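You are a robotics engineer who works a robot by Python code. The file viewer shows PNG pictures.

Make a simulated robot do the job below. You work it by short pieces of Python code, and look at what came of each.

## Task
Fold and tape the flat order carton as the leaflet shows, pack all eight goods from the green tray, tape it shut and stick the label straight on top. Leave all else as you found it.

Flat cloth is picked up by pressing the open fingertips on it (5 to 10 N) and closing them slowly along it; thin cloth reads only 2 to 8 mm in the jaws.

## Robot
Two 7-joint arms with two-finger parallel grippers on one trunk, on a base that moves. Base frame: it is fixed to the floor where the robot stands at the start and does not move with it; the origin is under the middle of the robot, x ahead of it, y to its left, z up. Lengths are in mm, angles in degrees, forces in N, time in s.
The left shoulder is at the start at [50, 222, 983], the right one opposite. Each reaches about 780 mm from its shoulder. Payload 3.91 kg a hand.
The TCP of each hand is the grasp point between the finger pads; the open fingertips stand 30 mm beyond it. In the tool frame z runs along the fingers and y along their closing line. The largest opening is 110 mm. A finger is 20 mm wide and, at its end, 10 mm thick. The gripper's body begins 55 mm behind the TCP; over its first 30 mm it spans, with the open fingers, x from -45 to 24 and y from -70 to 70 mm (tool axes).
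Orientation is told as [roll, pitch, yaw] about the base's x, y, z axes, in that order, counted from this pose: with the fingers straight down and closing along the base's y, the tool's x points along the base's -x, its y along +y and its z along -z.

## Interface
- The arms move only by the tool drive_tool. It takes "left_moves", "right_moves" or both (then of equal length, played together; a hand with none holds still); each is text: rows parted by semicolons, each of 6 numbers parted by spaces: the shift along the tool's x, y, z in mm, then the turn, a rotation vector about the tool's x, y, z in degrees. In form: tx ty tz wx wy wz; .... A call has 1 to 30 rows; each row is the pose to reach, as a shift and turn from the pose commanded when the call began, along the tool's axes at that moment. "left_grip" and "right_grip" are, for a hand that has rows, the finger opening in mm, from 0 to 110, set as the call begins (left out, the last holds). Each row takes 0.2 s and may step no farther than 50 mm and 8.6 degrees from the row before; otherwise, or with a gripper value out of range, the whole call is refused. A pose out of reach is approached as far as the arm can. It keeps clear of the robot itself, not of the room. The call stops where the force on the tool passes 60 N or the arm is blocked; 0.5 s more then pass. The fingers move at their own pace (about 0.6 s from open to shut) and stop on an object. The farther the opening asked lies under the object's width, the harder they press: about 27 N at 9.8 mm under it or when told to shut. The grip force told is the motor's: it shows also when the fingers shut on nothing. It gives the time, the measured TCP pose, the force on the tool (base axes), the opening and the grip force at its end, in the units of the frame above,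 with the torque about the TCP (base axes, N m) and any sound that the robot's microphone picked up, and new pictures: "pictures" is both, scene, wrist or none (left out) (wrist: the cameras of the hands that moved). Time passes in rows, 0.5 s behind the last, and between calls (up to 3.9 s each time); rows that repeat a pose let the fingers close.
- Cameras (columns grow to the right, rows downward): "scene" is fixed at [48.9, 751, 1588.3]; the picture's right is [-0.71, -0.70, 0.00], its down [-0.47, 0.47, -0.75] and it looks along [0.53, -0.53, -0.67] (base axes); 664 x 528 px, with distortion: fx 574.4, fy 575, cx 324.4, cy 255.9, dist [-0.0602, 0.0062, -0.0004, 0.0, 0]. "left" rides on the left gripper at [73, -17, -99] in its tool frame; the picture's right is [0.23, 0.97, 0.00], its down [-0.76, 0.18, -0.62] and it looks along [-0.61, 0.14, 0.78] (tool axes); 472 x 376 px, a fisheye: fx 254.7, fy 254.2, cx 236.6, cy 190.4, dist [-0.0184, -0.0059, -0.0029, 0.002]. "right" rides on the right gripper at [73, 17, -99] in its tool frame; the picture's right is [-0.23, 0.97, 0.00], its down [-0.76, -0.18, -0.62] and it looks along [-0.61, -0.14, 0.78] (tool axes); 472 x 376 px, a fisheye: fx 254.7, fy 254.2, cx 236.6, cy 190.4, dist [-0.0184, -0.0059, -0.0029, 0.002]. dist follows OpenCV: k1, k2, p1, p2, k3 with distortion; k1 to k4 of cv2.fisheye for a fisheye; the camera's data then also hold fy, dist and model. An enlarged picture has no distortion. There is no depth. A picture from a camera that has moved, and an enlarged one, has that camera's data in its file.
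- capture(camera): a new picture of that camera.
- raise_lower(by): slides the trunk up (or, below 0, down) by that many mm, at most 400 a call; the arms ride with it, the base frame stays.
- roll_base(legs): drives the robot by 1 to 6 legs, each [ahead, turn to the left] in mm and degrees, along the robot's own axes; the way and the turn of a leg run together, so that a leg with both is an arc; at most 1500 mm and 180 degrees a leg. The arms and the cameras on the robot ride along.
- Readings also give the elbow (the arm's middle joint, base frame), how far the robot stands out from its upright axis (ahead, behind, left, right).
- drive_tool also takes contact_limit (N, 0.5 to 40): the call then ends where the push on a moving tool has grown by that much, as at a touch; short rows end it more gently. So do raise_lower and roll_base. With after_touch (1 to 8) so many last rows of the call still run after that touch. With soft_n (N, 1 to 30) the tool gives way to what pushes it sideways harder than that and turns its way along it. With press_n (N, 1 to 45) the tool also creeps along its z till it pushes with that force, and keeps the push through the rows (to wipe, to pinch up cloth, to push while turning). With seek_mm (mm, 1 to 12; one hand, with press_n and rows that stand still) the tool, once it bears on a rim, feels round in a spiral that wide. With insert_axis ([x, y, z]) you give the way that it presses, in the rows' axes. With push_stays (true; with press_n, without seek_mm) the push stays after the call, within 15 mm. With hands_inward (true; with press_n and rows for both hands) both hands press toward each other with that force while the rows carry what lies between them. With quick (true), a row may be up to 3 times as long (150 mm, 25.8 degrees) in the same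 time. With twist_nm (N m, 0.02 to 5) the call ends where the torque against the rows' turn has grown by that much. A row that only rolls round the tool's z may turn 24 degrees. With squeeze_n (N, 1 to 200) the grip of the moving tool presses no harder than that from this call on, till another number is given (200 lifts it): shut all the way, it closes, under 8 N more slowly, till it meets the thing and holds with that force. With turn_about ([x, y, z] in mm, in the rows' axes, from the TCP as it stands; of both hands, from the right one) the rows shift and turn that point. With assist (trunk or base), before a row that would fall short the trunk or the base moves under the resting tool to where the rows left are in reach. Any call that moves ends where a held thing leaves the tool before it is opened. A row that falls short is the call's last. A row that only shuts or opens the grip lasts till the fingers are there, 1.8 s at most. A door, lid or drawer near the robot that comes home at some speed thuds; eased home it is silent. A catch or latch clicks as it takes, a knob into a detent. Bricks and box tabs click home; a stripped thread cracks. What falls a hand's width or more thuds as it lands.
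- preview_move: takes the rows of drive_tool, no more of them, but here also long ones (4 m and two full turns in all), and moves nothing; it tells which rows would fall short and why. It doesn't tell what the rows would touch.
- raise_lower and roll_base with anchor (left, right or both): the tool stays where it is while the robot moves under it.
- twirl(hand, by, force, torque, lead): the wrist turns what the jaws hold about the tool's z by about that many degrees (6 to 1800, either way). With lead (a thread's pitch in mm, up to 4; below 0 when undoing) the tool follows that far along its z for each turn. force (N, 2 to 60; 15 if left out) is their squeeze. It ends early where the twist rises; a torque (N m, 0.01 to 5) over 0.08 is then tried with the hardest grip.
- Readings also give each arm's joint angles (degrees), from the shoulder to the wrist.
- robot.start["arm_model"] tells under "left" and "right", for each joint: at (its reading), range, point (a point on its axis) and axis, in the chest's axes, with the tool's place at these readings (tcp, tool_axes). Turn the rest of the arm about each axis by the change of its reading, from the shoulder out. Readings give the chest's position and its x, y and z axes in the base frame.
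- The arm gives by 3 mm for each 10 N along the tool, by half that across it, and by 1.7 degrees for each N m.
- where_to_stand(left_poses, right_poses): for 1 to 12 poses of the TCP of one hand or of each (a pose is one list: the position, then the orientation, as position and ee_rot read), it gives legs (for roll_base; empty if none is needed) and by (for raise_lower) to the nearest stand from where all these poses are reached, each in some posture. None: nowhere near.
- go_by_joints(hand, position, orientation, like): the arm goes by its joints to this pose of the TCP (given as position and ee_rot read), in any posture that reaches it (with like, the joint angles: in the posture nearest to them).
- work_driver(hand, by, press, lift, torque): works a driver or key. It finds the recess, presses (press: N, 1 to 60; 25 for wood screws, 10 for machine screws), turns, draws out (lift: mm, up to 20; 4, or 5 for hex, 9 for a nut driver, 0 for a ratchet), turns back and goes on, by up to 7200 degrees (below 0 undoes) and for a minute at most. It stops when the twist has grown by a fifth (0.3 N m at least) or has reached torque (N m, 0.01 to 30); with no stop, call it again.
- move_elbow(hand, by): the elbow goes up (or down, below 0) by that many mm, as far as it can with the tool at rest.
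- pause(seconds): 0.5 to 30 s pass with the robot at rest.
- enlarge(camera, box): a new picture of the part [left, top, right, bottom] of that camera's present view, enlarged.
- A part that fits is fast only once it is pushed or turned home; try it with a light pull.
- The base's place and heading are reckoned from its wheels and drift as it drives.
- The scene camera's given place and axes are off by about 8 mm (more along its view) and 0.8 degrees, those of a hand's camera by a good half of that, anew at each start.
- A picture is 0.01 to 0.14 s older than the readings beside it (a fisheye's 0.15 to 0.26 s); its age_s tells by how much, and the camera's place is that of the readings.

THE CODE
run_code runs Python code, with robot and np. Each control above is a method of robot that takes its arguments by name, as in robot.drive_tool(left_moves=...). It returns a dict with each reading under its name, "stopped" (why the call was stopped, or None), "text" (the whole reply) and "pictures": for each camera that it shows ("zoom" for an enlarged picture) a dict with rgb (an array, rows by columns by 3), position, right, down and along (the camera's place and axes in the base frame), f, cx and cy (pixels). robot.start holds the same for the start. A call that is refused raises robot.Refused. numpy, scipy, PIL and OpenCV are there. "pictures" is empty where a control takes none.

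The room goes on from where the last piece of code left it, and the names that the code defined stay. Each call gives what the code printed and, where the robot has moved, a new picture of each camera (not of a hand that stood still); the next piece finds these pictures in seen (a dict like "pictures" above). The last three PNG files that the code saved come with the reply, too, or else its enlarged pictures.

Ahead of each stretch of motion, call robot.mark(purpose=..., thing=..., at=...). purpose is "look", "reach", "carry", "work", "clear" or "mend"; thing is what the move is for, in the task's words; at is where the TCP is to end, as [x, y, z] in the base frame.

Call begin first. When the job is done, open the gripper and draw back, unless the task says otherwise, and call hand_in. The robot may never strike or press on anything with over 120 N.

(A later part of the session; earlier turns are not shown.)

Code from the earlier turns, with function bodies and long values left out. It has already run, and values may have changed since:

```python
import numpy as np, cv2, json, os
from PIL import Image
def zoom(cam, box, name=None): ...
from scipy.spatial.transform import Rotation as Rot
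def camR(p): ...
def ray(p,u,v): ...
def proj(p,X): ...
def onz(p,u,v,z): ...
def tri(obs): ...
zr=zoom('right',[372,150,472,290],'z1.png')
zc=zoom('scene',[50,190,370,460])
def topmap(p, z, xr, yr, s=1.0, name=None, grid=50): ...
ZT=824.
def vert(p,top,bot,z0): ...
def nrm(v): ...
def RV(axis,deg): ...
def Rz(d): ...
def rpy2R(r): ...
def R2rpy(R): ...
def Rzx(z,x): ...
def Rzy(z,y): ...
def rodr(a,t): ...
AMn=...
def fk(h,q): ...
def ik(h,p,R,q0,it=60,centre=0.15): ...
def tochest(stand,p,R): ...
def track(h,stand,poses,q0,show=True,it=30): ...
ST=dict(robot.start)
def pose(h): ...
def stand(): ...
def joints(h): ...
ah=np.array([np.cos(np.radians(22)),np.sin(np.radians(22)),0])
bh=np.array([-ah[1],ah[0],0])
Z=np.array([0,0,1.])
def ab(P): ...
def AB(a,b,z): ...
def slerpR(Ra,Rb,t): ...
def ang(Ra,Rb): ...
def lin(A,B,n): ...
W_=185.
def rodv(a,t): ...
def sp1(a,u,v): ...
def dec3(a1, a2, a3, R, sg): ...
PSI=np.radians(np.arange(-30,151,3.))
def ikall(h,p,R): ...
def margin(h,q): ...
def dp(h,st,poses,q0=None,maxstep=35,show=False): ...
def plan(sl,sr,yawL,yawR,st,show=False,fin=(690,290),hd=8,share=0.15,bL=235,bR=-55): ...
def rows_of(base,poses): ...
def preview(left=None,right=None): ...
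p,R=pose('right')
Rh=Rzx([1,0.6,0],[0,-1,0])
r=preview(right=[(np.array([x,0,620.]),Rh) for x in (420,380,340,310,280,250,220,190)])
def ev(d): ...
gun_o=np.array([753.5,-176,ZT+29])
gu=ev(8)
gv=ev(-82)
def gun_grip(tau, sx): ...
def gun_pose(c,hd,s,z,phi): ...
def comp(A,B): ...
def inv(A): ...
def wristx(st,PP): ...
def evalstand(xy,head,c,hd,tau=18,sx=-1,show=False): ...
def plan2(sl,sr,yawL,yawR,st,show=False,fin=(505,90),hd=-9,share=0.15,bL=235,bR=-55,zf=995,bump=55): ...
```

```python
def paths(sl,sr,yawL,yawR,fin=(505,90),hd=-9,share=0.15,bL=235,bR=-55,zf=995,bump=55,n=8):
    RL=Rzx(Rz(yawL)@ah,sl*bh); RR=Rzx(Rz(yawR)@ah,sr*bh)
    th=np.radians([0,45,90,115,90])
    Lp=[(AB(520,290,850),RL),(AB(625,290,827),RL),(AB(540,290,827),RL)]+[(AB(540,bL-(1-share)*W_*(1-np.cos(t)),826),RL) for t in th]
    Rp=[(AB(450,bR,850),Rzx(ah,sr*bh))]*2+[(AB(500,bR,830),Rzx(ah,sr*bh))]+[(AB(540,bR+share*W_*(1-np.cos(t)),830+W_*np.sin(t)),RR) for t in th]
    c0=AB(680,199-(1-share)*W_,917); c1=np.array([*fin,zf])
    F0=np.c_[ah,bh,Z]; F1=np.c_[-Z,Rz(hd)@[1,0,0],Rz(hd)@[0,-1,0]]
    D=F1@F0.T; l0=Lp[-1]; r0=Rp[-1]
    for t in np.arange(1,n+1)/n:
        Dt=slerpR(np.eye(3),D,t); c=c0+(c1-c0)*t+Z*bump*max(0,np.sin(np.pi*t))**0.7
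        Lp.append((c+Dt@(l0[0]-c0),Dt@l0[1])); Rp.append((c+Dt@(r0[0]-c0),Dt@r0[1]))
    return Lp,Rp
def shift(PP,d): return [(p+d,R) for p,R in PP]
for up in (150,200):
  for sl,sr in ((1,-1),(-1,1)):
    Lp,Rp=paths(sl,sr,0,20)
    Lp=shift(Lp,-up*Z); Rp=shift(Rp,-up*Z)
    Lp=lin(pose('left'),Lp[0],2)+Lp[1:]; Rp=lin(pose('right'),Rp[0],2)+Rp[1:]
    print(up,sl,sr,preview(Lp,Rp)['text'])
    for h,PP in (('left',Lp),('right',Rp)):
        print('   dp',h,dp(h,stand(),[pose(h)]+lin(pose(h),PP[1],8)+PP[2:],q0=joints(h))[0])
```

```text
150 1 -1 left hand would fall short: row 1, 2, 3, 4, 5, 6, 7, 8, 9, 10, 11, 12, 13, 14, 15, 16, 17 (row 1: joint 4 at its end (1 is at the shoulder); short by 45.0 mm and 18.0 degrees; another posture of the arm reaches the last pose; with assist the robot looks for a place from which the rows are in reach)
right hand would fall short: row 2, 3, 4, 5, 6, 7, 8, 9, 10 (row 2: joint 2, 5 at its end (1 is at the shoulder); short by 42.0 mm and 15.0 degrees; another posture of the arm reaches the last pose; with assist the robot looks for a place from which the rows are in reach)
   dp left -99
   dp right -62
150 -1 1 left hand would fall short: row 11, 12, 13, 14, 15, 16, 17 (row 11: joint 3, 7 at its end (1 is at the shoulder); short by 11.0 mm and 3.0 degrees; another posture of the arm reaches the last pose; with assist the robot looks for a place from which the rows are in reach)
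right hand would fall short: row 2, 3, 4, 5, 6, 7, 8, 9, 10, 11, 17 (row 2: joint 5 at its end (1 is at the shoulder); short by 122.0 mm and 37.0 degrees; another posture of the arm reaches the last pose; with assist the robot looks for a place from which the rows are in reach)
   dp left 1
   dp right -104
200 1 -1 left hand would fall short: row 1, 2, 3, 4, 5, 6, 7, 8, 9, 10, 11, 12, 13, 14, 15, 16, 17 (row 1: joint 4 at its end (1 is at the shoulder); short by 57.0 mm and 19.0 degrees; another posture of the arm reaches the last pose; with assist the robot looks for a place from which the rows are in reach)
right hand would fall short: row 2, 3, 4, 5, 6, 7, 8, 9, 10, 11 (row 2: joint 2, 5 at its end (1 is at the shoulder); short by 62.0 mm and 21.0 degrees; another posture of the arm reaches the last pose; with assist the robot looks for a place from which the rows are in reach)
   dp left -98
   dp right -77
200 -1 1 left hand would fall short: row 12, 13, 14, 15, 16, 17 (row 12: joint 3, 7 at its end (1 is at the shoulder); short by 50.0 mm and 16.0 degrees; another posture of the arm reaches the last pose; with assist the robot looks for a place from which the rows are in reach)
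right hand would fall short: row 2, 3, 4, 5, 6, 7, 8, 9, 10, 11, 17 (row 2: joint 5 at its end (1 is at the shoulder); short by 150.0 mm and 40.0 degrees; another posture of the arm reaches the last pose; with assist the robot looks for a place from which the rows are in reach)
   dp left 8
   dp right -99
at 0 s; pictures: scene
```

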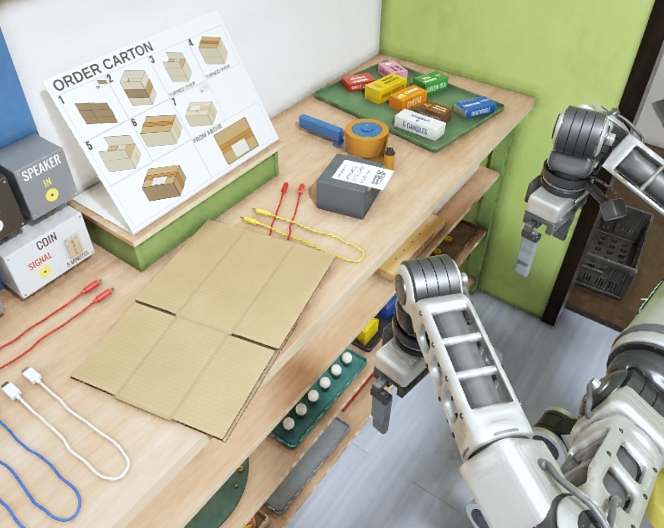

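```python
def fkw(h,q,st=None):
    st=st or stand(); t,R,P,A=fk(h,q); B=Rz(st[2]); o=np.array([st[0],st[1],st[3]])
    return o+B@t,B@R,o+P@B.T
def jpath(h,qa,qb,st=None,n=8):
    for t in np.linspace(0,1,n+1):
        p,R,P=fkw(h,qa+(qb-qa)*t,st); print(' ',round(t,2),'tcp',np.round(p),'z',R[:,2],'elbow',np.round(P[3]),'cam',np.round(p+R@[73,0,-99]))
def options(h,st,P,every=5,minm=5):
    q,el=ikall(h,*tochest(st,*P))
    if q is None: print('out of reach',el); return
    m=margin(h,q)
    for k in range(len(q)):
        if m[k]>minm and (k%len(PSI))%every==0: print(' psi',round(np.degrees(PSI[k%len(PSI)])),np.round(q[k]),'margin',round(m[k]),'elbow',np.round(Rz(st[2])@el[k]+[st[0],st[1],st[3]]))
st=(0,0,0,1164)
Lp,Rp=paths(1,-1,0,20)
PL0=(AB(545,285,850),Rzx(ah,bh)); PR0=(AB(440,-55,850),Rzx(ah,-bh))
print('left'); options('left',st,PL0); print('right'); options('right',st,PR0)
dp('left',st,Lp[1:],show=True,q0=np.array([-6,34,-6,85,-72,-41,21])); dp('right',st,Rp[1:],show=True)
```

```text
left
 psi -30 [  0. -16.  56. 102. -98.  35.  -1.] margin 7 elbow [ 63. 158. 873.]
 psi -15 [ -9.  -8.  45. 102. -90.  23.   1.] margin 15 elbow [ 19. 193. 869.]
 psi 0 [-16.   0.  34. 102. -77.  11.  -4.] margin 23 elbow [-16. 236. 873.]
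 psi 15 [-22.  10.  25. 102.  20.   4. -92.] margin 33 elbow [-41. 285. 887.]
 psi 30 [ -26.   21.   17.  102.   81.   14. -144.] margin 28 elbow [-54. 335. 908.]
 psi 45 [ -29.   32.    8.  102.   92.   26. -146.] margin 26 elbow [-53. 384. 936.]
 psi 60 [ -30.   44.   -1.  102.   99.   37. -144.] margin 28 elbow [-39. 428. 968.]
 psi 75 [ -28.   55.  -12.  102.  106.   49. -140.] margin 32 elbow [ -14.  465. 1002.]
 psi 90 [ -20.   66.  -28.  102.  112.   60. -135.] margin 37 elbow [  23.  491. 1036.]
 psi 105 [   4.   74.  -61.  102.  119.   71. -130.] margin 42 elbow [  67.  504. 1068.]
 psi 120 [  49.   75. -114.  102.  127.   81. -123.] margin 33 elbow [ 116.  505. 1096.]
 psi 30 [-26.  21.  17. 102. -99. -14.  36.] margin 40 elbow [-54. 335. 908.]
 psi 45 [-29.  32.   8. 102. -88. -26.  34.] margin 37 elbow [-53. 384. 936.]
 psi 60 [-30.  44.  -1. 102. -81. -37.  36.] margin 36 elbow [-39. 428. 968.]
 psi 75 [-28.  55. -12. 102. -74. -49.  40.] margin 38 elbow [ -14.  465. 1002.]
 psi 90 [-20.  66. -28. 102. -68. -60.  45.] margin 42 elbow [  23.  491. 1036.]
 psi 105 [  4.  74. -61. 102. -61. -71.  50.] margin 42 elbow [  67.  504. 1068.]
 psi 120 [  49.   75. -114.  102.  -53.  -81.   57.] margin 33 elbow [ 116.  505. 1096.]
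right
 psi 75 [  40.    6.  -99.   85.  125.   69. -165.] margin 7 elbow [ 241. -233.  935.]
 psi 90 [  50.    3. -111.   85.  134.   77. -158.] margin 14 elbow [ 274. -221.  967.]
 psi 105 [  59.   -1. -123.   85.  143.   84. -150.] margin 21 elbow [ 299. -199. 1001.]
 psi 120 [  67.   -7. -133.   85.  154.   89. -142.] margin 10 elbow [ 314. -169. 1036.]
 psi 0 [  -5.  -11.  -42.   85. -104.  -20.    3.] margin 12 elbow [  41. -153.  874.]
 psi 15 [  3.  -4. -52.  85. -90. -30.  -0.] margin 19 elbow [  76. -185.  869.]
 psi 30 [ 11.   1. -63.  85. -80. -40.   1.] margin 24 elbow [ 116. -211.  873.]
 psi 45 [ 20.   5. -75.  85. -72. -50.   5.] margin 28 elbow [ 159. -228.  886.]
 psi 60 [ 30.   6. -87.  85. -64. -60.   9.] margin 29 elbow [ 201. -236.  907.]
 psi 75 [ 40.   6. -99.  85. -55. -69.  15.] margin 29 elbow [ 241. -233.  935.]
 psi 90 [  50.    3. -111.   85.  -46.  -77.   22.] margin 26 elbow [ 274. -221.  967.]
 psi 105 [  59.   -1. -123.   85.  -37.  -84.   30.] margin 22 elbow [ 299. -199. 1001.]
 psi 120 [  67.   -7. -133.   85.  -26.  -89.   38.] margin 14 elbow [ 314. -169. 1036.]
l 0 [-10.  41.  -5.  83. -90. -28.  44.] margin 56 psi 51 elbow [ 28. 414. 937.]
l 1 [-27.  51. -12.  98. -81. -47.  44.] margin 39 psi 72 elbow [-19. 452. 986.]
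l 2 [-21.  44. -15. 100. -79. -47.  33.] margin 44 psi 60 elbow [-11. 425. 954.]
l 3 [-17.  36. -16. 101. -79. -45.  24.] margin 43 psi 48 elbow [ -4. 392. 925.]
l 4 [ -5.  23. -27.  97. -79. -51.  11.] margin 46 psi 33 elbow [ 43. 330. 886.]
l 5 [ -4.   2. -17.  91. -95. -39.   6.] margin 25 psi 6 elbow [ 47. 224. 866.]
l 6 [ -11.  -14.    9.   97. -128.  -13.   28.] margin 9 psi -18 elbow [ 15. 156. 875.]
l 7 [ -15.  -15.   16.  120. -159.   21.   49.] margin 5 psi -18 elbow [ -8. 149. 880.]
l 8 [  -8.  -12.   24.  134. -155.   56.   40.] margin 9 psi -15 elbow [ 26. 171. 871.]
l 9 [   1.   14.   22.  138. -148.   80.   54.] margin 6 psi 6 elbow [ 74. 303. 878.]
l 10 [  18.   36.   14.  132. -131.   96.   61.] margin 12 psi 21 elbow [140. 403. 944.]
l 11 [  48.   63.  -21.  119. -107.   89.   66.] margin 25 psi 51 elbow [ 170.  483. 1083.]
l 12 [ 81.  56. -51. 102. -97.  97.  56.] margin 18 psi 60 elbow [ 231.  459. 1147.]
l 13 [108.  43. -85.  82. -81.  95.  43.] margin 20 psi 84 elbow [ 270.  411. 1235.]
l 14 [ 121.   20. -118.   58.  -57.   92.   22.] margin 23 psi 120 elbow [ 300.  308. 1302.]
r 0 [ 35.   6. -91.  83. -60. -62.  12.] margin 29 psi 66 elbow [ 220. -231.  919.]
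r 1 [ 40.  -1. -93.  67. -60. -58.  22.] margin 22 psi 72 elbow [ 239. -195.  935.]
r 2 [ 49.   1. -97.  59. -75. -36.  47.] margin 24 psi 84 elbow [ 272. -207.  965.]
r 3 [ 60.   8. -92.  84. -41. -38.  14.] margin 31 psi 84 elbow [ 307. -243. 1014.]
r 4 [ 64.   6. -89.  89. -28. -41.   4.] margin 29 psi 84 elbow [ 319. -234. 1035.]
r 5 [ 63.   4. -91.  86. -32. -42.   6.] margin 27 psi 84 elbow [ 315. -222. 1028.]
r 6 [ 66.   6. -92.  89. -28. -42.   6.] margin 29 psi 87 elbow [ 323. -234. 1044.]
r 7 [ 70.   5. -89.  99. -15. -63.   8.] margin 28 psi 87 elbow [ 330. -227. 1062.]
r 8 [ 83.   2. -93. 104.   1. -82.  25.] margin 25 psi 99 elbow [ 345. -211. 1125.]
r 9 [ 96.  -1. -95. 106.  22. -93.  43.] margin 22 psi 111 elbow [ 346. -196. 1193.]
r 10 [109.  -2. -96. 104.  45. -94.  60.] margin 21 psi 123 elbow [ 331. -190. 1260.]
r 11 [117.  -1. -95. 102.  63. -93.  71.] margin 22 psi 129 elbow [ 315. -197. 1298.]
r 12 [124.   2. -98.  99.  81. -89.  79.] margin 25 psi 135 elbow [ 297. -211. 1330.]
r 13 [127.   6. -99.  97.  95. -86.  85.] margin 29 psi 135 elbow [ 290. -235. 1341.]
r 14 [ 129.   12. -105.   98.  107.  -81.   90.] margin 34 psi 135 elbow [ 283. -263. 1346.]
at 0 s; pictures: none, as the robot has not moved
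```

```python
import time
def greedy(h,st,poses,q0,lam=60,show=False):
    q=np.array(q0,float); worst=99; jump=0; lo,hi=AMn[h]['rng'].T; out=[]
    for i,P in enumerate(poses):
        Q,el=ikall(h,*tochest(st,*P))
        if Q is None: return -99,99,None
        mg=np.minimum(Q-lo,hi-Q)
        c=((Q-q)**2).sum(1)+lam*np.exp(-np.clip(mg-10,-40,99)/8).sum(1)
        k=c.argmin()
        if i: jump=max(jump,np.abs(Q[k]-q).max())
        q=Q[k]; worst=min(worst,mg[k].min()); out.append(q)
        if show: print(h[0],i,np.round(q),round(mg[k].min()),'psi',round(np.degrees(PSI[k%len(PSI)])))
    return worst,jump,np.array(out)
CORN=np.array([[x,y,z] for x in (-147,147) for y in (-131,131) for z in (-94,94)],float)
def sstep(t,a,b): s=np.clip((t-a)/(b-a),0,1); return s*s*(3-2*s)
def standup(c0,F0,par,n=20):
    # carton axes F=(tube axis, long, short); total turn = roll about tube axis, pitch, yaw
    fin,hd=par['fin'],par['hd']; out=[]
    a0=np.degrees(np.arctan2(F0[1,0],F0[0,0])); roll=par['roll']; yaw=(hd-(a0+90))+roll
    for t in np.arange(1,n+1)/n:
        F=Rz(yaw*sstep(t,*par['ty']))@RV(F0[:,1],90*sstep(t,*par['tp']))@RV(F0[:,0],roll*sstep(t,*par['tr']))@F0
        c=c0+(np.array(fin)-c0)*sstep(t,0,1)+np.array(par['bump'])*np.sin(np.pi*t)
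        low=(CORN@F.T)[:,2].min(); c[2]=max(c[2],824-low+min(18,t*150))
        out.append((c,F))
    return out
def fullpath(sl,sr,par):
    RL=Rzx(Rz(par['yl'])@ah,sl*bh); RR=Rzx(Rz(par['yr'])@ah,sr*bh); share=par['share']; bL=par['bL']; bR=-55
    th=np.radians([0,30,50,70,90,110,90])
    Lp=[(AB(625,290,827),RL),(AB(540,290,827),RL)]+[(AB(540,bL-(1-share)*W_*(1-np.cos(t)),826),RL) for t in th]
    Rp=[(AB(500,bR,830),Rzx(ah,sr*bh))]+[(AB(540,bR+share*W_*(1-np.cos(t)),830+W_*np.sin(t)),RR) for t in th]
    C0=(AB(680,199-(1-share)*W_,918),np.c_[ah,bh,Z]); gl=comp(inv(C0),Lp[-1]); gr=comp(inv(C0),Rp[-1])
    for C in standup(*C0,par): Lp.append(comp(C,gl)); Rp.append(comp(C,gr))
    return Lp,Rp
def rpar(rng):
    u=rng.uniform
    def win(): a=u(0,0.5); return (a*(rng.random()<0.6),min(1,a+u(0.45,1.0)))
    return dict(fin=(u(470,540),u(20,140),990),hd=u(-15,5),roll=u(0,120),ty=win(),tp=win(),tr=win(),bump=(u(-60,80),u(-150,80),u(0,40)),yl=u(-15,10),yr=u(0,30),share=u(0,0.5),bL=u(200,270),zs=u(1130,1235))
cfgs={'L camleft q5<0':('left',1,[-29,32,8,102,-88,-26,34]),'L camleft q5>0':('left',1,[-29,32,8,102,92,26,-146]),'L camright q5>0':('left',-1,[-29,32,8,102,92,26,34]),'L camright q5<0':('left',-1,[-29,32,8,102,-88,-26,-146]),
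      'R camright':('right',-1,[30,6,-87,85,-64,-60,9]),'R camleft':('right',1,[30,6,-87,85,-64,-60,-165])}
rng=np.random.default_rng(0); res=[]; t0=time.time()
while time.time()-t0<45:
    par=rpar(rng); st=(0,0,0,par['zs']); PP={s:fullpath(s,s,par) for s in (1,-1)}; sc={}
    for k,(h,s,q0) in cfgs.items():
        if k=='R camleft': continue
        w,j,_=greedy(h,st,PP[s][0 if h=='left' else 1],q0); sc[k]=min(w,55-j)
    res.append((par,sc))
print(len(res))
for k in list(cfgs)[:4]:
    v=np.array([min(s[k],s['R camright']) for p,s in res]); i=v.argmax()
    print(k,'best',round(v[i]),'share>5',(v>5).mean().round(3),'alone',np.mean([s[k]>5 for p,s in res]).round(3),{a:np.round(b,2).tolist() for a,b in res[i][0].items()})
print(np.mean([s['R camright']>5 for p,s in res]))
```

```text
84
L camleft q5<0 best 0 share>5 0.0 alone 0.024 {'fin': [510.48, 43.3, 990.0], 'hd': -4.48, 'roll': 62.81, 'ty': [0.0, 0.81], 'tp': [0.0, 0.99], 'tr': [0.29, 0.85], 'bump': [34.15, -105.13, 23.11], 'yl': 0.06, 'yr': 28.87, 'share': 0.04, 'bL': 235.0, 'zs': 1208.13}
L camleft q5>0 best -5 share>5 0.0 alone 0.012 {'fin': [533.55, 20.97, 990.0], 'hd': 4.62, 'roll': 17.92, 'ty': [0.0, 0.98], 'tp': [0.26, 0.83], 'tr': [0.0, 0.81], 'bump': [47.44, 58.43, 15.73], 'yl': 8.1, 'yr': 20.41, 'share': 0.3, 'bL': 231.55, 'zs': 1176.42}
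L camright q5>0 best -15 share>5 0.0 alone 0.024 {'fin': [533.55, 20.97, 990.0], 'hd': 4.62, 'roll': 17.92, 'ty': [0.0, 0.98], 'tp': [0.26, 0.83], 'tr': [0.0, 0.81], 'bump': [47.44, 58.43, 15.73], 'yl': 8.1, 'yr': 20.41, 'share': 0.3, 'bL': 231.55, 'zs': 1176.42}
L camright q5<0 best -5 share>5 0.0 alone 0.0 {'fin': [533.55, 20.97, 990.0], 'hd': 4.62, 'roll': 17.92, 'ty': [0.0, 0.98], 'tp': [0.26, 0.83], 'tr': [0.0, 0.81], 'bump': [47.44, 58.43, 15.73], 'yl': 8.1, 'yr': 20.41, 'share': 0.3, 'bL': 231.55, 'zs': 1176.42}
0.10714285714285714
at 0 s; pictures: none, as the robot has not moved
```

```python
PSI=np.radians(np.arange(-20,151,5.))
def cart_frames(c,F,th):
    t,l,s=F.T; w=np.cos(np.radians(th))*l-np.sin(np.radians(th))*s
    return (c+w*W_/2,F),(c-w*W_/2,F),w
def standup2(c0,F0,th0,par,n=14):
    fin,hd=par['fin'],par['hd']; out=[]
    a0=np.degrees(np.arctan2(F0[1,0],F0[0,0])); roll=par['roll']; yaw=(hd-(a0+90))+roll
    for t in np.arange(1,n+1)/n:
        F=Rz(yaw*sstep(t,*par['ty']))@RV(F0[:,1],90*sstep(t,*par['tp']))@RV(F0[:,0],roll*sstep(t,*par['tr']))@F0
        th=th0+(90-th0)*sstep(t,*par['to'])
        c=c0+(np.array([*fin[:2],c0[2]])-c0)*sstep(t,0,1)+np.array(par['bump'])*np.sin(np.pi*t)
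        w=cart_frames(c,F,th)[2]
        low=147*abs(F[2,0])+130*abs(F[2,1])+92.5*abs(w[2])+2
        c[2]=max(c[2],824+low+min(18,t*150))
        out.append((c,F,th))
    return out
def fullpath(sl,sr,par):
    RL=Rzx(Rz(par['yl'])@ah,sl*bh); RR=Rzx(Rz(par['yr'])@ah,sr*bh); bL=par['bL']; bR=-50
    Lp=[(AB(625,290,827),Rzx(ah,sl*bh)),(AB(540,290,827),Rzx(ah,sl*bh)),(AB(540,bL,826),RL)]
    Rp=[(AB(500,bR,830),Rzx(ah,sr*bh)),(AB(540,bR+3,860),RR)]
    F0=np.c_[ah,bh,Z]; c0=AB(680,108,842); A,B,w=cart_frames(c0,F0,10); gl=comp(inv(A),Lp[-1]); gr=comp(inv(B),Rp[-1])
    for c,F,th in standup2(c0,F0,10,par):
        A,B,w=cart_frames(c,F,th); Lp.append(comp(A,gl)); Rp.append(comp(B,gr))
    return Lp,Rp
LO=np.array([470,0,-15,0, 0,.45,0,.45,0,.45,0,.45, -60,-120,0, -15,0,110,1130]);HI=np.array([560,160,8,110, .55,1,.55,1,.55,1,.55,1, 80,80,60, 15,32,200,1235])
def mk(x):
    x=LO+(HI-LO)*np.clip(x,0,1); win=lambda a,l:(a,min(1,a+l))
    return dict(fin=(x[0],x[1]),hd=x[2],roll=x[3],ty=win(*x[4:6]),tp=win(*x[6:8]),tr=win(*x[8:10]),to=win(*x[10:12]),bump=x[12:15],yl=x[15],yr=x[16],bL=x[17],zs=x[18])
def score(x,kl,kr,show=False,st0=(0,0,0)):
    par=mk(x); st=(*st0,par['zs']); Lp,Rp=fullpath(cfgs[kl][1],cfgs[kr][1],par); s=[]
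    for h,PP,k in (('left',Lp,kl),('right',Rp,kr)):
        w,j,_=greedy(h,st,PP,cfgs[k][2],show=show,lam=150); s.append(min(w,(65-j)))
    return min(s)+0.1*max(s),s
def opt(kl,kr,T,st0=(0,0,0),x0=None):
    t0=time.time(); x=np.full(len(LO),.5) if x0 is None else x0; b,s=score(x,kl,kr,st0=st0); n=0
    while time.time()-t0<T:
        y=np.clip(x+rng.normal(size=len(x))*0.3*(rng.random(len(x))<0.4),0,1); c,s2=score(y,kl,kr,st0=st0); n+=1
        if c>b: x,b,s=y,c,s2
    return x,np.round(s),n
out={}
for kl in ('L camleft q5<0','L camright q5<0','L camright q5>0'):
    out[kl]=opt(kl,'R camright',17); print(kl,out[kl][1:],{a:np.round(b,2).tolist() for a,b in mk(out[kl][0]).items()})
```

```text
L camleft q5<0 (array([ 5., 12.]), 117) {'fin': [560.0, 65.59], 'hd': -8.27, 'roll': 0.67, 'ty': [0.33, 1.0], 'tp': [0.34, 0.85], 'tr': [0.0, 0.45], 'to': [0.28, 1.0], 'bump': [21.85, 48.86, 0.0], 'yl': 6.45, 'yr': 30.41, 'bL': 130.3, 'zs': 1235.0}
L camright q5<0 (array([6., 3.]), 137) {'fin': [560.0, 160.0], 'hd': 6.2, 'roll': 55.0, 'ty': [0.0, 0.76], 'tp': [0.21, 0.81], 'tr': [0.48, 1.0], 'to': [0.3, 1.0], 'bump': [-56.23, 52.22, 22.98], 'yl': -8.48, 'yr': 32.0, 'bL': 129.98, 'zs': 1195.59}
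L camright q5>0 (array([4., 4.]), 141) {'fin': [560.0, 65.3], 'hd': 6.9, 'roll': 0.0, 'ty': [0.21, 1.0], 'tp': [0.5, 0.95], 'tr': [0.32, 1.0], 'to': [0.01, 0.46], 'bump': [80.0, -120.0, 60.0], 'yl': -13.92, 'yr': 32.0, 'bL': 192.14, 'zs': 1227.11}
at 0 s; pictures: none, as the robot has not moved
```

```python
LO=np.array([430,180,0,0, 0,.45,0,.45,0,.45,0,.45, -60,-80,0, -15,0,110,1130]);HI=np.array([540,330,25,110, .55,1,.55,1,.55,1,.55,1, 80,80,60, 15,32,200,1235])
out={}
for kl in ('L camleft q5<0','L camright q5<0','L camright q5>0'):
    out[kl]=opt(kl,'R camright',17,st0=(0,0,25)); print(kl,out[kl][1:],{a:np.round(b,2).tolist() for a,b in mk(out[kl][0]).items()})
score(out['L camleft q5<0'][0],'L camleft q5<0','R camright',True,(0,0,25))
```

```text
L camleft q5<0 (array([ 8., 33.]), 143) {'fin': [502.03, 271.3], 'hd': 6.22, 'roll': 110.0, 'ty': [0.54, 1.0], 'tp': [0.0, 0.79], 'tr': [0.4, 1.0], 'to': [0.55, 1.0], 'bump': [-1.85, 14.86, 7.9], 'yl': -1.11, 'yr': 26.2, 'bL': 174.93, 'zs': 1224.91}
L camright q5<0 (array([-2., 29.]), 123) {'fin': [470.95, 283.73], 'hd': 25.0, 'roll': 90.91, 'ty': [0.36, 1.0], 'tp': [0.0, 1.0], 'tr': [0.55, 1.0], 'to': [0.22, 0.69], 'bump': [-2.93, 80.0, 0.0], 'yl': -15.0, 'yr': 32.0, 'bL': 200.0, 'zs': 1235.0}
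L camright q5>0 (array([4., 4.]), 108) {'fin': [540.0, 307.65], 'hd': 25.0, 'roll': 55.69, 'ty': [0.0, 0.89], 'tp': [0.34, 1.0], 'tr': [0.51, 1.0], 'to': [0.37, 0.86], 'bump': [36.82, 20.98, 26.49], 'yl': 5.42, 'yr': 29.38, 'bL': 198.53, 'zs': 1214.45}
l 0 [  32.   18.  -45.   39. -123.  -32.   76.] 37 psi 50
l 1 [  11.   26.  -34.   67. -115.  -28.   59.] 49 psi 45
l 2 [  10.   12.  -34.   68. -112.  -29.   42.] 35 psi 30
l 3 [   7.   12.  -28.   76. -102.  -23.   29.] 35 psi 25
l 4 [ 11.  23. -40.  90. -59. -32.  -2.] 46 psi 40
l 5 [ 19.  31. -47. 102. -29. -45. -20.] 42 psi 50
l 6 [ 29.  35. -49. 111.  -4. -61. -32.] 33 psi 55
l 7 [ 41.  34. -47. 113.  17. -78. -41.] 31 psi 55
l 8 [ 54.  30. -46. 106.  34. -92. -45.] 23 psi 55
l 9 [  67.   25.  -47.   91.   47. -101.  -57.] 14 psi 55
l 10 [  79.   17.  -49.   69.   54. -107.  -78.] 8 psi 55
l 11 [  88.   10.  -55.   48.   61. -107. -101.] 8 psi 60
l 12 [  93.    4.  -60.   32.   65. -106. -126.] 9 psi 65
l 13 [  93.    5.  -65.   33.   71. -107. -143.] 8 psi 70
l 14 [  93.   10.  -70.   43.   77. -107. -153.] 8 psi 75
l 15 [  94.   13.  -75.   48.   83. -106. -160.] 9 psi 80
l 16 [  94.   14.  -75.   50.   83. -106. -163.] 9 psi 80
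r 0 [ 27.  17. -80.  72. -68. -69.  27.] 40 psi 65
r 1 [ 41.  29. -91.  76. -76. -46.  46.] 52 psi 85
r 2 [ 43.  31. -90.  83. -68. -45.  39.] 54 psi 85
r 3 [ 47.  36. -90.  93. -51. -43.  27.] 51 psi 85
r 4 [ 59.  39. -95. 103. -27. -44.  17.] 41 psi 90
r 5 [ 73.  42. -98. 109.   2. -44.   8.] 35 psi 95
r 6 [  89.   42. -102.  109.   34.  -41.   -4.] 35 psi 100
r 7 [  96.   40. -100.  102.   66.  -44.  -22.] 42 psi 100
r 8 [100.  39. -99.  98.  83. -49. -22.] 46 psi 100
r 9 [104.  39. -97. 100.  87. -56.  -5.] 44 psi 100
r 10 [ 109.   37. -101.  103.   89.  -60.   20.] 41 psi 105
r 11 [ 112.   33. -102.  105.   87.  -65.   45.] 39 psi 110
r 12 [ 113.   26. -103.  104.   85.  -72.   68.] 40 psi 115
r 13 [ 115.   20. -104.  102.   85.  -78.   86.] 37 psi 120
r 14 [ 117.   16. -107.   99.   88.  -80.   96.] 35 psi 125
r 15 [ 117.   15. -107.   97.   89.  -82.  100.] 33 psi 125
at 0 s; pictures: none, as the robot has not moved
```

```python
from scipy.interpolate import PchipInterpolator
LOG=[]
def upd(r,say=True):
    for k,v in r.items():
        if k not in ('pictures','text'): ST[k]=v
    LOG.append({k:v for k,v in r.items() if k!='pictures'})
    if say: brief(r)
    return r
def brief(r):
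    print('t',r.get('clock'),'stopped:',r.get('stopped'),'| base',ST['robot x, y, heading'],'chest z',ST['chest position'][2])
    for h in ('left','right'):
        if h+'_position' in r: print(' ',h[0],r[h+'_position'],r[h+'_ee_rot'],'F',r[h+'_contact_force'],'T',r[h+'_torque'],'w',r[h+'_width'],'g',r[h+'_finger_force'],'q',np.round(r[h+'_joint angles']).astype(int).tolist())
    std=('clock','left_','right_','trunk travel','robot x','stands out','chest ','at ')
    for ln in r['text'].split('\n'):
        if not ln.startswith(std) or 'mean' in ln: print('  >',ln)
def spline(P0,way,step=35,rstep=7,n=None,ease=0.5):
    PP=[P0]+list(way)
    d=np.array([max(np.linalg.norm(np.array(b[0])-a[0])/step,ang(a[1],b[1])/rstep,1e-3) for a,b in zip(PP,PP[1:])]); s=np.r_[0,np.cumsum(d)]
    Q=np.array([Rot.from_matrix(R).as_quat() for p,R in PP])
    for i in range(1,len(Q)):
        if Q[i]@Q[i-1]<0: Q[i]*=-1
    f=PchipInterpolator(s,np.c_[np.array([p for p,R in PP],float),Q])
    N=n or max(1,int(np.ceil(s[-1]*1.12)))
    while True:
        t=np.arange(1,N+1)/N; t=(1-ease)*t+ease*t*t*(3-2*t); V=f(t*s[-1])
        out=[(v[:3],Rot.from_quat(v[3:]).as_matrix()) for v in V]
        A=[P0]+out
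        if n or all(np.linalg.norm(b[0]-a[0])<49 and ang(a[1],b[1])<8.4 for a,b in zip(A,A[1:])): return out
        N+=1
def drive(left=None,right=None,lg=None,rg=None,say=True,**kw):
    if left is not None and right is not None:
        n=max(len(left),len(right)); left=list(left)+[left[-1]]*(n-len(left)); right=list(right)+[right[-1]]*(n-len(right))
    if left is not None: kw['left_moves']=rows_of(pose('left'),left)
    if right is not None: kw['right_moves']=rows_of(pose('right'),right)
    if lg is not None: kw['left_grip']=lg
    if rg is not None: kw['right_grip']=rg
    return upd(robot.drive_tool(**kw),say)
def mkrows(left=None,right=None,step=35,rstep=7,ease=0.5):
    a=spline(pose('left'),left,step,rstep,ease=ease) if left else None
    b=spline(pose('right'),right,step,rstep,ease=ease) if right else None
    if a and b:
        n=max(len(a),len(b)); a=spline(pose('left'),left,step,rstep,n,ease); b=spline(pose('right'),right,step,rstep,n,ease)
    return a,b
def go(left=None,right=None,step=35,rstep=7,hold=0,check=True,ease=0.5,**kw):
    a,b=mkrows(left,right,step,rstep,ease)
    if a: a=a+[a[-1]]*hold
    if b: b=b+[b[-1]]*hold
    if check:
        r=preview(a,b)
        if any('short' in k for k in r): print('NOT MOVED:',r['text']); return None
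    return drive(a,b,**kw)
def gbj(h,P,like=None,say=True):
    kw=dict(hand=h,position=[float(v) for v in P[0]],orientation=[float(v) for v in R2rpy(P[1])])
    if like is not None: kw['like']=[float(v) for v in like]
    return upd(robot.go_by_joints(**kw),say)
def mark(p,t,at): robot.mark(purpose=p,thing=t,at=[float(round(v)) for v in at])
def cap(cam): return robot.capture(camera=cam)['pictures'][cam]
mark('reach','flat order carton',AB(625,290,828))
upd(robot.raise_lower(by=200))
upd(robot.roll_base(legs=[[40,22]]))
st=stand(); print(st)
PL0=(AB(545,285,850),Rzx(ah,bh)); PR0=(AB(445,-50,850),Rzx(ah,-bh))
print('left'); options('left',st,PL0,3); print('right'); options('right',st,PR0,3)
```

```text
t 3.1 stopped: None | base [-2.1, -2.9, -0.0] chest z 1182.5
  l [278.2, 354.3, 1152.5] [-0.1, 0.0, 0.0] F [-0.2, 0.3, -0.2] T [0.04, -0.03, -0.01] w 109.8 g 0.0 q [19, 114, 4, 124, -58, 96, -147]
  r [278.4, 30.7, 1212.8] [0.0, 0.1, 0.0] F [0.2, 0.2, -0.3] T [0.01, -0.02, -0.01] w 110.2 g 0.0 q [106, 3, -61, 100, -67, 115, -73]
t 4.8 stopped: None | base [34.6, 9.3, 21.7] chest z 1181.6
  l [165.9, 439.6, 1151.8] [0.0, 0.1, 21.7] F [0.3, -0.5, -0.6] T [0.0, 0.06, -0.02] w 109.8 g 0.0 q [19, 114, 4, 124, -58, 96, -147]
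  r [283.9, 138.3, 1213.1] [0.0, 0.0, 21.7] F [0.7, -0.6, 0.9] T [-0.01, 0.01, 0.0] w 110.2 g 0.0 q [106, 3, -61, 101, -67, 115, -73]
(37.5, 7.9, 21.7, 1181.6)
left
 psi -20 [ -2. -12.  26.  93. -92.  26.  -8.] margin 11 elbow [ 27. 188. 888.]
 psi -5 [ -6.  -1.  15.  93. -80.  15. -11.] margin 22 elbow [ -8. 226. 883.]
 psi 10 [ -8.   9.   4.  93. -35.   5. -46.] margin 32 elbow [-34. 271. 888.]
 psi 25 [  -8.   20.   -6.   93.   68.   10. -138.] margin 34 elbow [-51. 319. 901.]
 psi 40 [  -5.   30.  -18.   93.   87.   20. -148.] margin 24 elbow [-56. 366. 921.]
 psi 55 [   0.   40.  -31.   93.   96.   32. -147.] margin 25 elbow [-49. 411. 947.]
 psi 70 [  10.   48.  -48.   93.  104.   42. -144.] margin 28 elbow [-31. 449. 978.]
 psi 85 [  25.   54.  -71.   93.  111.   53. -139.] margin 33 elbow [  -3.  478. 1011.]
 psi 100 [  43.   55.  -96.   93.  118.   63. -134.] margin 38 elbow [  33.  496. 1044.]
 psi 115 [  60.   52. -120.   93.  126.   72. -128.] margin 27 elbow [  74.  502. 1075.]
 psi 130 [  73.   45. -140.   93.  134.   81. -120.] margin 7 elbow [ 119.  495. 1101.]
 psi 10 [ -8.   9.   4.  93. 145.  -5. 134.] margin 19 elbow [-34. 271. 888.]
 psi 25 [  -8.   20.   -6.   93. -112.  -10.   42.] margin 43 elbow [-51. 319. 901.]
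 psi 40 [ -5.  30. -18.  93. -93. -20.  32.] margin 51 elbow [-56. 366. 921.]
 psi 55 [  0.  40. -31.  93. -84. -32.  33.] margin 51 elbow [-49. 411. 947.]
 psi 70 [ 10.  48. -48.  93. -76. -42.  36.] margin 51 elbow [-31. 449. 978.]
 psi 85 [ 25.  54. -71.  93. -69. -53.  41.] margin 51 elbow [  -3.  478. 1011.]
 psi 100 [ 43.  55. -96.  93. -62. -63.  46.] margin 51 elbow [  33.  496. 1044.]
 psi 115 [  60.   52. -120.   93.  -54.  -72.   52.] margin 27 elbow [  74.  502. 1075.]
 psi 130 [  73.   45. -140.   93.  -46.  -81.   60.] margin 7 elbow [ 119.  495. 1101.]
right
 psi -20 [ -23.  -14.  -23.   98.   47.   21. -156.] margin 9 elbow [  48. -143.  910.]
 psi 70 [  31.   22.  -95.   98.  119.   87. -166.] margin 6 elbow [ 333. -215.  937.]
 psi 85 [  42.   20. -109.   98.  129.   96. -159.] margin 13 elbow [ 372. -188.  966.]
 psi 100 [  53.   15. -122.   98.  140.  105. -151.] margin 10 elbow [ 399. -154.  997.]
 psi -20 [ -23.  -14.  -23.   98. -133.  -21.   24.] margin 9 elbow [  48. -143.  910.]
 psi -5 [ -18.   -4.  -32.   98. -111.  -31.   10.] margin 19 elbow [  85. -180.  894.]
 psi 10 [-11.   5. -42.  98. -97. -42.   5.] margin 28 elbow [ 131. -209.  887.]
 psi 25 [ -3.  13. -53.  98. -87. -54.   4.] margin 36 elbow [ 182. -228.  888.]
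 psi 40 [  7.  18. -66.  98. -79. -65.   6.] margin 41 elbow [ 235. -235.  897.]
 psi 55 [ 19.  22. -80.  98. -70. -76.   9.] margin 39 elbow [ 287. -231.  914.]
 psi 70 [ 31.  22. -95.  98. -61. -87.  14.] margin 28 elbow [ 333. -215.  937.]
 psi 85 [  42.   20. -109.   98.  -51.  -96.   21.] margin 19 elbow [ 372. -188.  966.]
 psi 100 [  53.   15. -122.   98.  -40. -105.   29.] margin 10 elbow [ 399. -154.  997.]
at 5 s; pictures: scene, right, left
```

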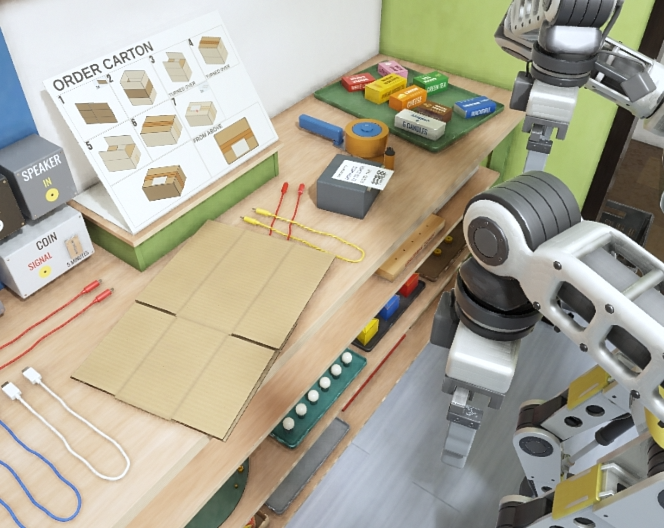

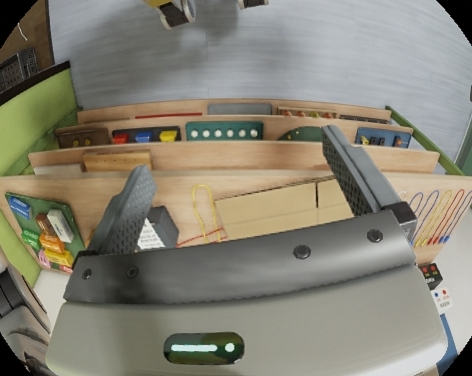

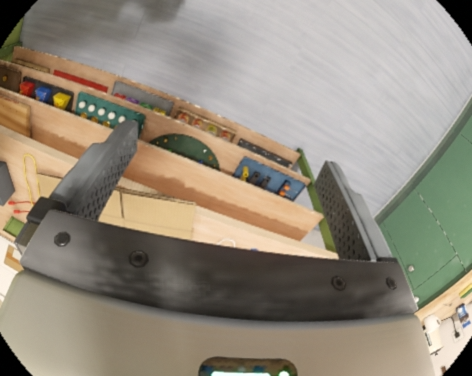

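```python
c1a=zoom('right',[180,165,360,250],'z1.png'); c1b=zoom('right',[0,175,110,285],'z2.png'); c1c=zoom('left',[90,160,220,260],'z3.png')
qL=np.array([5,44,-40,93,-80,-37,34.]); qR=np.array([12,20,-72,98,-75,-70,7.])
jpath('left',joints('left'),qL); jpath('right',joints('right'),qR)
```

```text
0.0 tcp [ 165.  439. 1152.] z [ 0. -0. -1.] elbow [-118.  478. 1301.] cam [  97.  413. 1251.]
  0.12 tcp [ 229.  445. 1118.] z [ 0.27 -0.19 -0.94] elbow [-108.  499. 1260.] cam [ 154.  409. 1209.]
  0.25 tcp [ 287.  454. 1090.] z [ 0.51 -0.3  -0.81] elbow [ -97.  512. 1215.] cam [ 217.  415. 1183.]
  0.38 tcp [ 336.  467. 1060.] z [ 0.71 -0.33 -0.62] elbow [ -87.  518. 1169.] cam [ 273.  439. 1162.]
  0.5 tcp [ 374.  481. 1026.] z [ 0.86 -0.27 -0.44] elbow [ -76.  515. 1123.] cam [ 311.  477. 1131.]
  0.62 tcp [400. 492. 984.] z [ 0.95 -0.15 -0.28] elbow [ -66.  504. 1078.] cam [ 328.  515. 1081.]
  0.75 tcp [412. 496. 938.] z [ 0.99  0.01 -0.15] elbow [ -56.  486. 1035.] cam [ 323.  537. 1012.]
  0.88 tcp [412. 487. 891.] z [ 0.98  0.19 -0.06] elbow [-47. 461. 995.] cam [305. 532. 931.]
  1.0 tcp [401. 464. 848.] z [ 0.93  0.37 -0.  ] elbow [-39. 429. 961.] cam [282. 495. 848.]
  0.0 tcp [ 284.  139. 1212.] z [-0. -0. -1.] elbow [ 430.  -75. 1274.] cam [ 216.  112. 1311.]
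  0.12 tcp [ 261.  199. 1177.] z [-0.39  0.25 -0.89] elbow [ 445.  -81. 1213.] cam [ 232.  162. 1291.]
  0.25 tcp [ 255.  254. 1163.] z [-0.62  0.51 -0.6 ] elbow [ 449.  -90. 1152.] cam [ 265.  205. 1275.]
  0.38 tcp [ 275.  299. 1154.] z [-0.63  0.74 -0.25] elbow [ 441. -105. 1092.] cam [ 317.  232. 1248.]
  0.5 tcp [ 321.  324. 1132.] z [-0.41  0.91  0.06] elbow [ 421. -124. 1037.] cam [ 377.  236. 1197.]
  0.62 tcp [ 378.  321. 1086.] z [-0.05  0.97  0.23] elbow [ 391. -148.  988.] cam [ 426.  213. 1120.]
  0.75 tcp [ 426.  285. 1015.] z [0.36 0.9  0.25] elbow [ 352. -174.  949.] cam [ 446.  164. 1025.]
  0.88 tcp [448. 216. 930.] z [0.71 0.69 0.15] elbow [ 307. -203.  920.] cam [427.  95. 929.]
  1.0 tcp [432. 120. 849.] z [0.93 0.37 0.  ] elbow [ 258. -234.  903.] cam [367.  16. 849.]
at 5 s; pictures: z1.png, z2.png, z3.png
```

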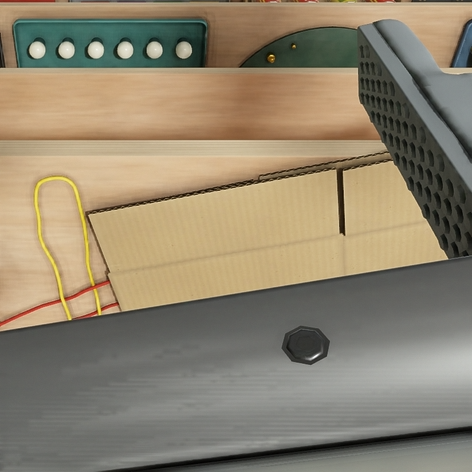

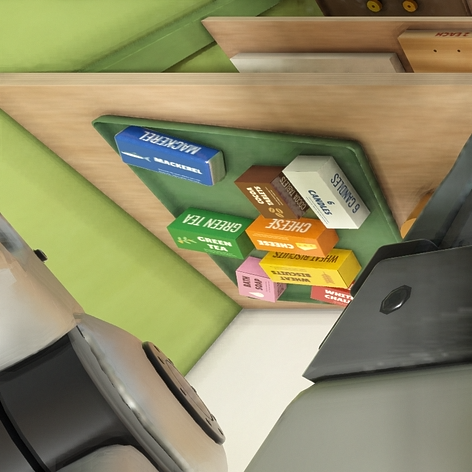

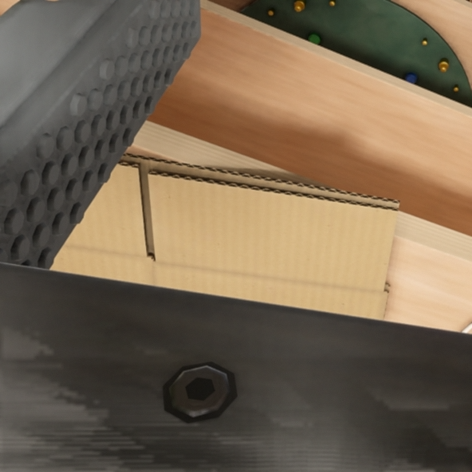

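```python
def show(nm,obs): X,e=tri(obs); print(nm,X,'ab',ab(X),e); return X
show('near right',[(zc,576,126),(c1a,86,214)])
show('slot in',[(zc,374,277),(c1a,343,235),(c1c,151,258),(zr,235,217)])
show('slot in (hands)',[(c1a,343,235),(c1c,151,258),(zr,235,217)])
show('near left top',[(zc,360,477),(c1c,399,210)])
mark('reach','flat order carton',PL0[0])
gbj('left',PL0,qL)
mark('reach','flat order carton',PR0[0])
gbj('right',PR0,qR)
```

```text
near right [629.94 133.71 832.16] ab [ 634.16 -112.01  832.16] [0.6, 0.6]
slot in [616.88 408.08 831.13] ab [724.83 147.28 831.13] [1.6, 1.3, 2.1, 4.3]
slot in (hands) [614.75 407.09 832.35] ab [722.48 147.16 832.35] [2.1, 1.8, 3.8]
near left top [469.08 539.58 828.66] ab [637.05 324.57 828.66] [0.9, 0.9]
t 8.7 stopped: None | base [34.7, 9.4, 21.7] chest z 1181.9
  l [397.7, 468.6, 850.1] [90.1, 0.1, -68.1] F [0.1, 0.2, 0.0] T [0.0, -0.02, 0.01] w 109.8 g 0.0 q [4, 44, -39, 93, -81, -37, 35]
  r [283.6, 138.7, 1213.3] [0.0, 0.0, 21.8] F [0.1, 0.6, 0.6] T [-0.02, 0.01, -0.01] w 110.2 g 0.0 q [106, 3, -61, 101, -67, 115, -73]
t 13.4 stopped: None | base [34.7, 9.4, 21.7] chest z 1181.7
  l [397.9, 468.8, 850.0] [89.8, 0.0, -67.9] F [-0.2, -0.3, 0.6] T [-0.02, 0.0, 0.01] w 109.8 g 0.1 q [4, 44, -38, 93, -80, -36, 34]
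  r [430.5, 119.9, 850.6] [-90.0, 0.2, 112.1] F [1.2, 0.3, 0.0] T [-0.02, -0.01, 0.0] w 110.2 g 0.1 q [12, 20, -72, 98, -75, -70, 7]
at 13 s; pictures: scene, right, left
```

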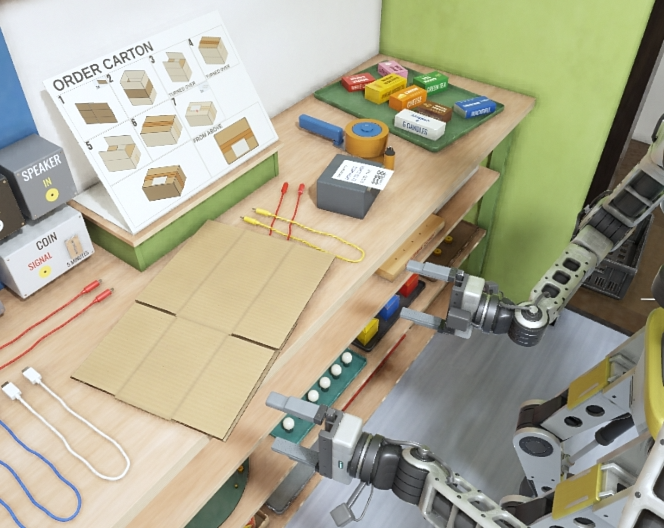

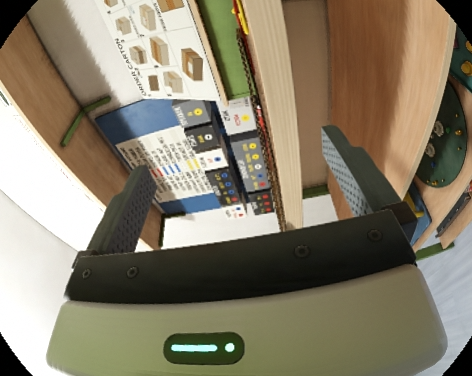

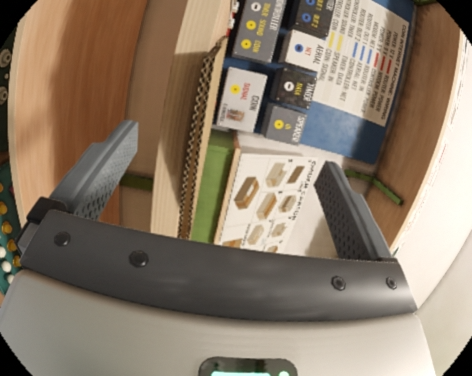

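```python
def virt(p,target,fov,size=(900,600),up=Z):
    o=np.array(p['position'],float); al=nrm(np.array(target)-o); rt=nrm(np.cross(al,up)); dn=np.cross(al,rt)
    w,h=size; f=w/2/np.tan(np.radians(fov/2)); q=dict(position=o,right=rt,down=dn,along=al,f=f,cx=w/2,cy=h/2)
    U,V=np.meshgrid(np.arange(w),np.arange(h)); D=al+((U-w/2)/f)[...,None]*rt+((V-h/2)/f)[...,None]*dn
    uv=proj(p,o+D.reshape(-1,3)*100).reshape(h,w,2).astype(np.float32)
    q['rgb']=cv2.remap(p['rgb'],uv[...,0],uv[...,1],cv2.INTER_CUBIC); return q
def look(cam,target,half,name=None,size=(800,600),up=Z,asp=None):
    """enlarged, upright view of a ball of radius half round target"""
    p=cap(cam); o=np.array(p['position']); d=np.linalg.norm(np.array(target)-o)
    al=nrm(np.array(target)-o); rt=nrm(np.cross(al,up)); dn=np.cross(al,rt); k=size[1]/size[0]
    c=proj(p,[np.array(target)+half*(i*rt+j*k*dn) for i in (-1,0,1) for j in (-1,0,1)]); H,Wd=p['rgb'].shape[:2]
    box=[int(max(0,c[:,0].min())),int(max(0,c[:,1].min())),int(min(Wd,c[:,0].max()+1)),int(min(H,c[:,1].max()+1))]
    z=zoom(cam,box); q=virt(z,target,2*np.degrees(np.arctan(half/d)),size,up)
    if name: Image.fromarray(q['rgb']).save(name)
    return q
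def draw(q,pts=(),segs=(),name=None,col=(255,0,0)):
    im=q['rgb'].copy()
    for X in pts:
        u=proj(q,X)[0]; cv2.circle(im,(int(round(u[0]*16)),int(round(u[1]*16))),40,col,1,cv2.LINE_AA,4)
    for A,B in segs:
        u=proj(q,np.linspace(A,B,12)); cv2.polylines(im,[np.round(u*16).astype(np.int32)],False,col,1,cv2.LINE_AA,4)
    if name: Image.fromarray(im).save(name)
    return im
v1=look('left',AB(640,295,828),45,'z1.png')
v2=look('right',AB(635,20,830),130,'z2.png')
v3=look('scene',AB(600,300,850),90,'z3.png')
```

```text
at 13 s; pictures: z1.png, z2.png, z3.png
```

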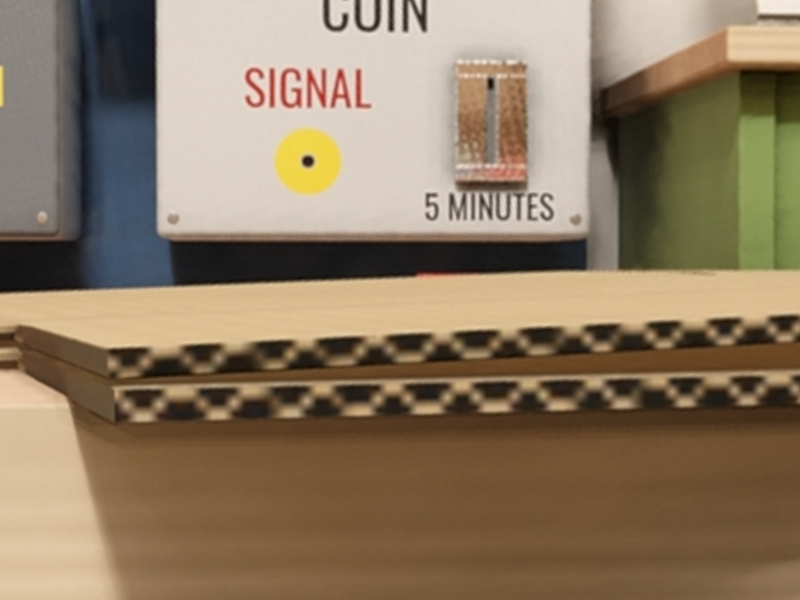

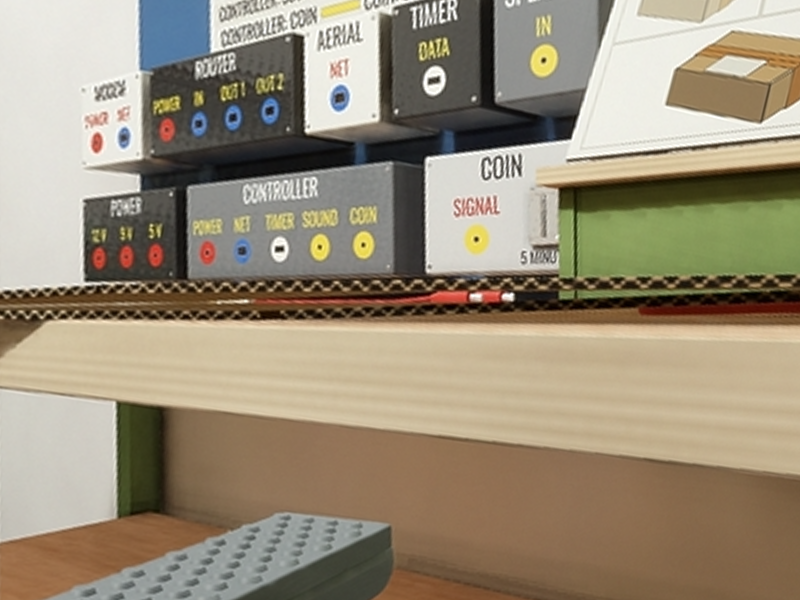

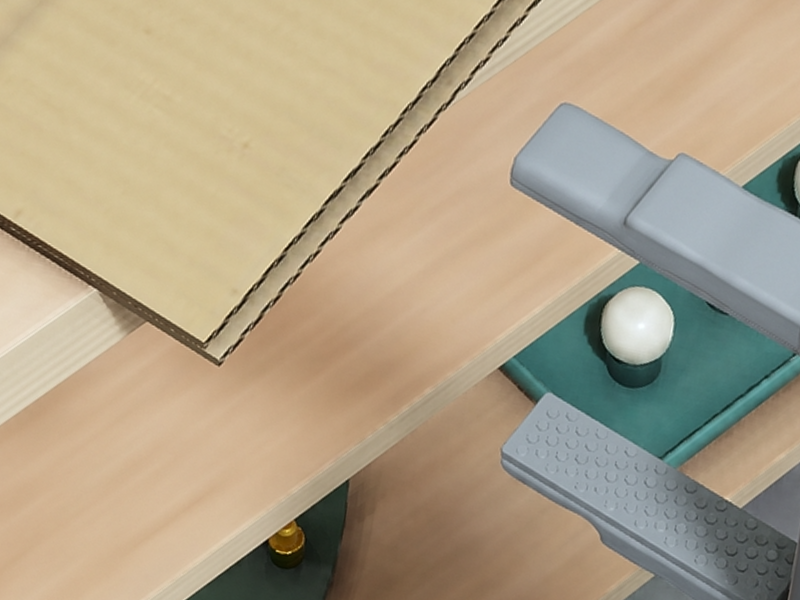

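```python
show('bottom corner top',[(v1,115,386),(v3,220,359)])
show('bottom corner bot',[(v1,115,421),(v3,220,365)])
show('top corner top',[(v1,107,348),(v3,205,342)])
def ona(p,u,v,a):
    o,d=ray(p,u,v); return o+d*(a-o@ah)/(d@ah)
for u,v in [(600,382),(600,411),(600,324),(600,350)]: print(ab(ona(v1,u,v,633 if v>370 else 637.5)))
for u,v in [(400,281),(400,293),(400,305),(400,316),(700,274),(700,287)]: print('r',ab(ona(v2,u,v,633)))
def tips(h,w=None):
    p,R=pose(h); w=ST[h+'_width'] if w is None else w
    return [p+R@[x,s*w/2,30] for s in (1,-1) for x in (10,-10)]
print([np.round(proj(v3,X)[0]) for X in tips('left')])
print([np.round(proj(v2,X)[0]) for X in tips('right')])
print('table edge',ab(onz(v3,95,289,823)),ab(onz(v3,0,358,823)),ab(onz(v3,600,0,793)))
draw(v3,tips('left'),name='z1.png');
```

```text
bottom corner top [467.13 539.62 820.31] ab [635.26 325.33 820.31] [2.7, 2.7]
bottom corner bot [467.62 539.59 816.66] ab [635.71 325.12 816.66] [2.9, 2.9]
top corner top [470.85 541.29 824.12] ab [639.34 325.49 824.12] [2.8, 2.8]
[633.   273.59 818.76]
[633.   273.58 815.49]
[637.5  271.56 825.14]
[637.5  271.55 822.14]
r [633.    19.   836.16]
r [633.    19.   832.28]
r [633.    19.   828.41]
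r [633.    19.   824.86]
r [633.   -75.04 837.78]
r [633.   -75.05 834.14]
[array([509., 207.]), array([562., 144.]), array([499., 466.]), array([547., 407.])]
[array([398., 553.]), array([281., 538.]), array([ 396., -214.]), array([ 278., -184.])]
table edge [669.53 325.46 823.  ] [675.61 353.16 823.  ] [632.77 167.67 793.  ]
at 13 s; pictures: z1.png
```

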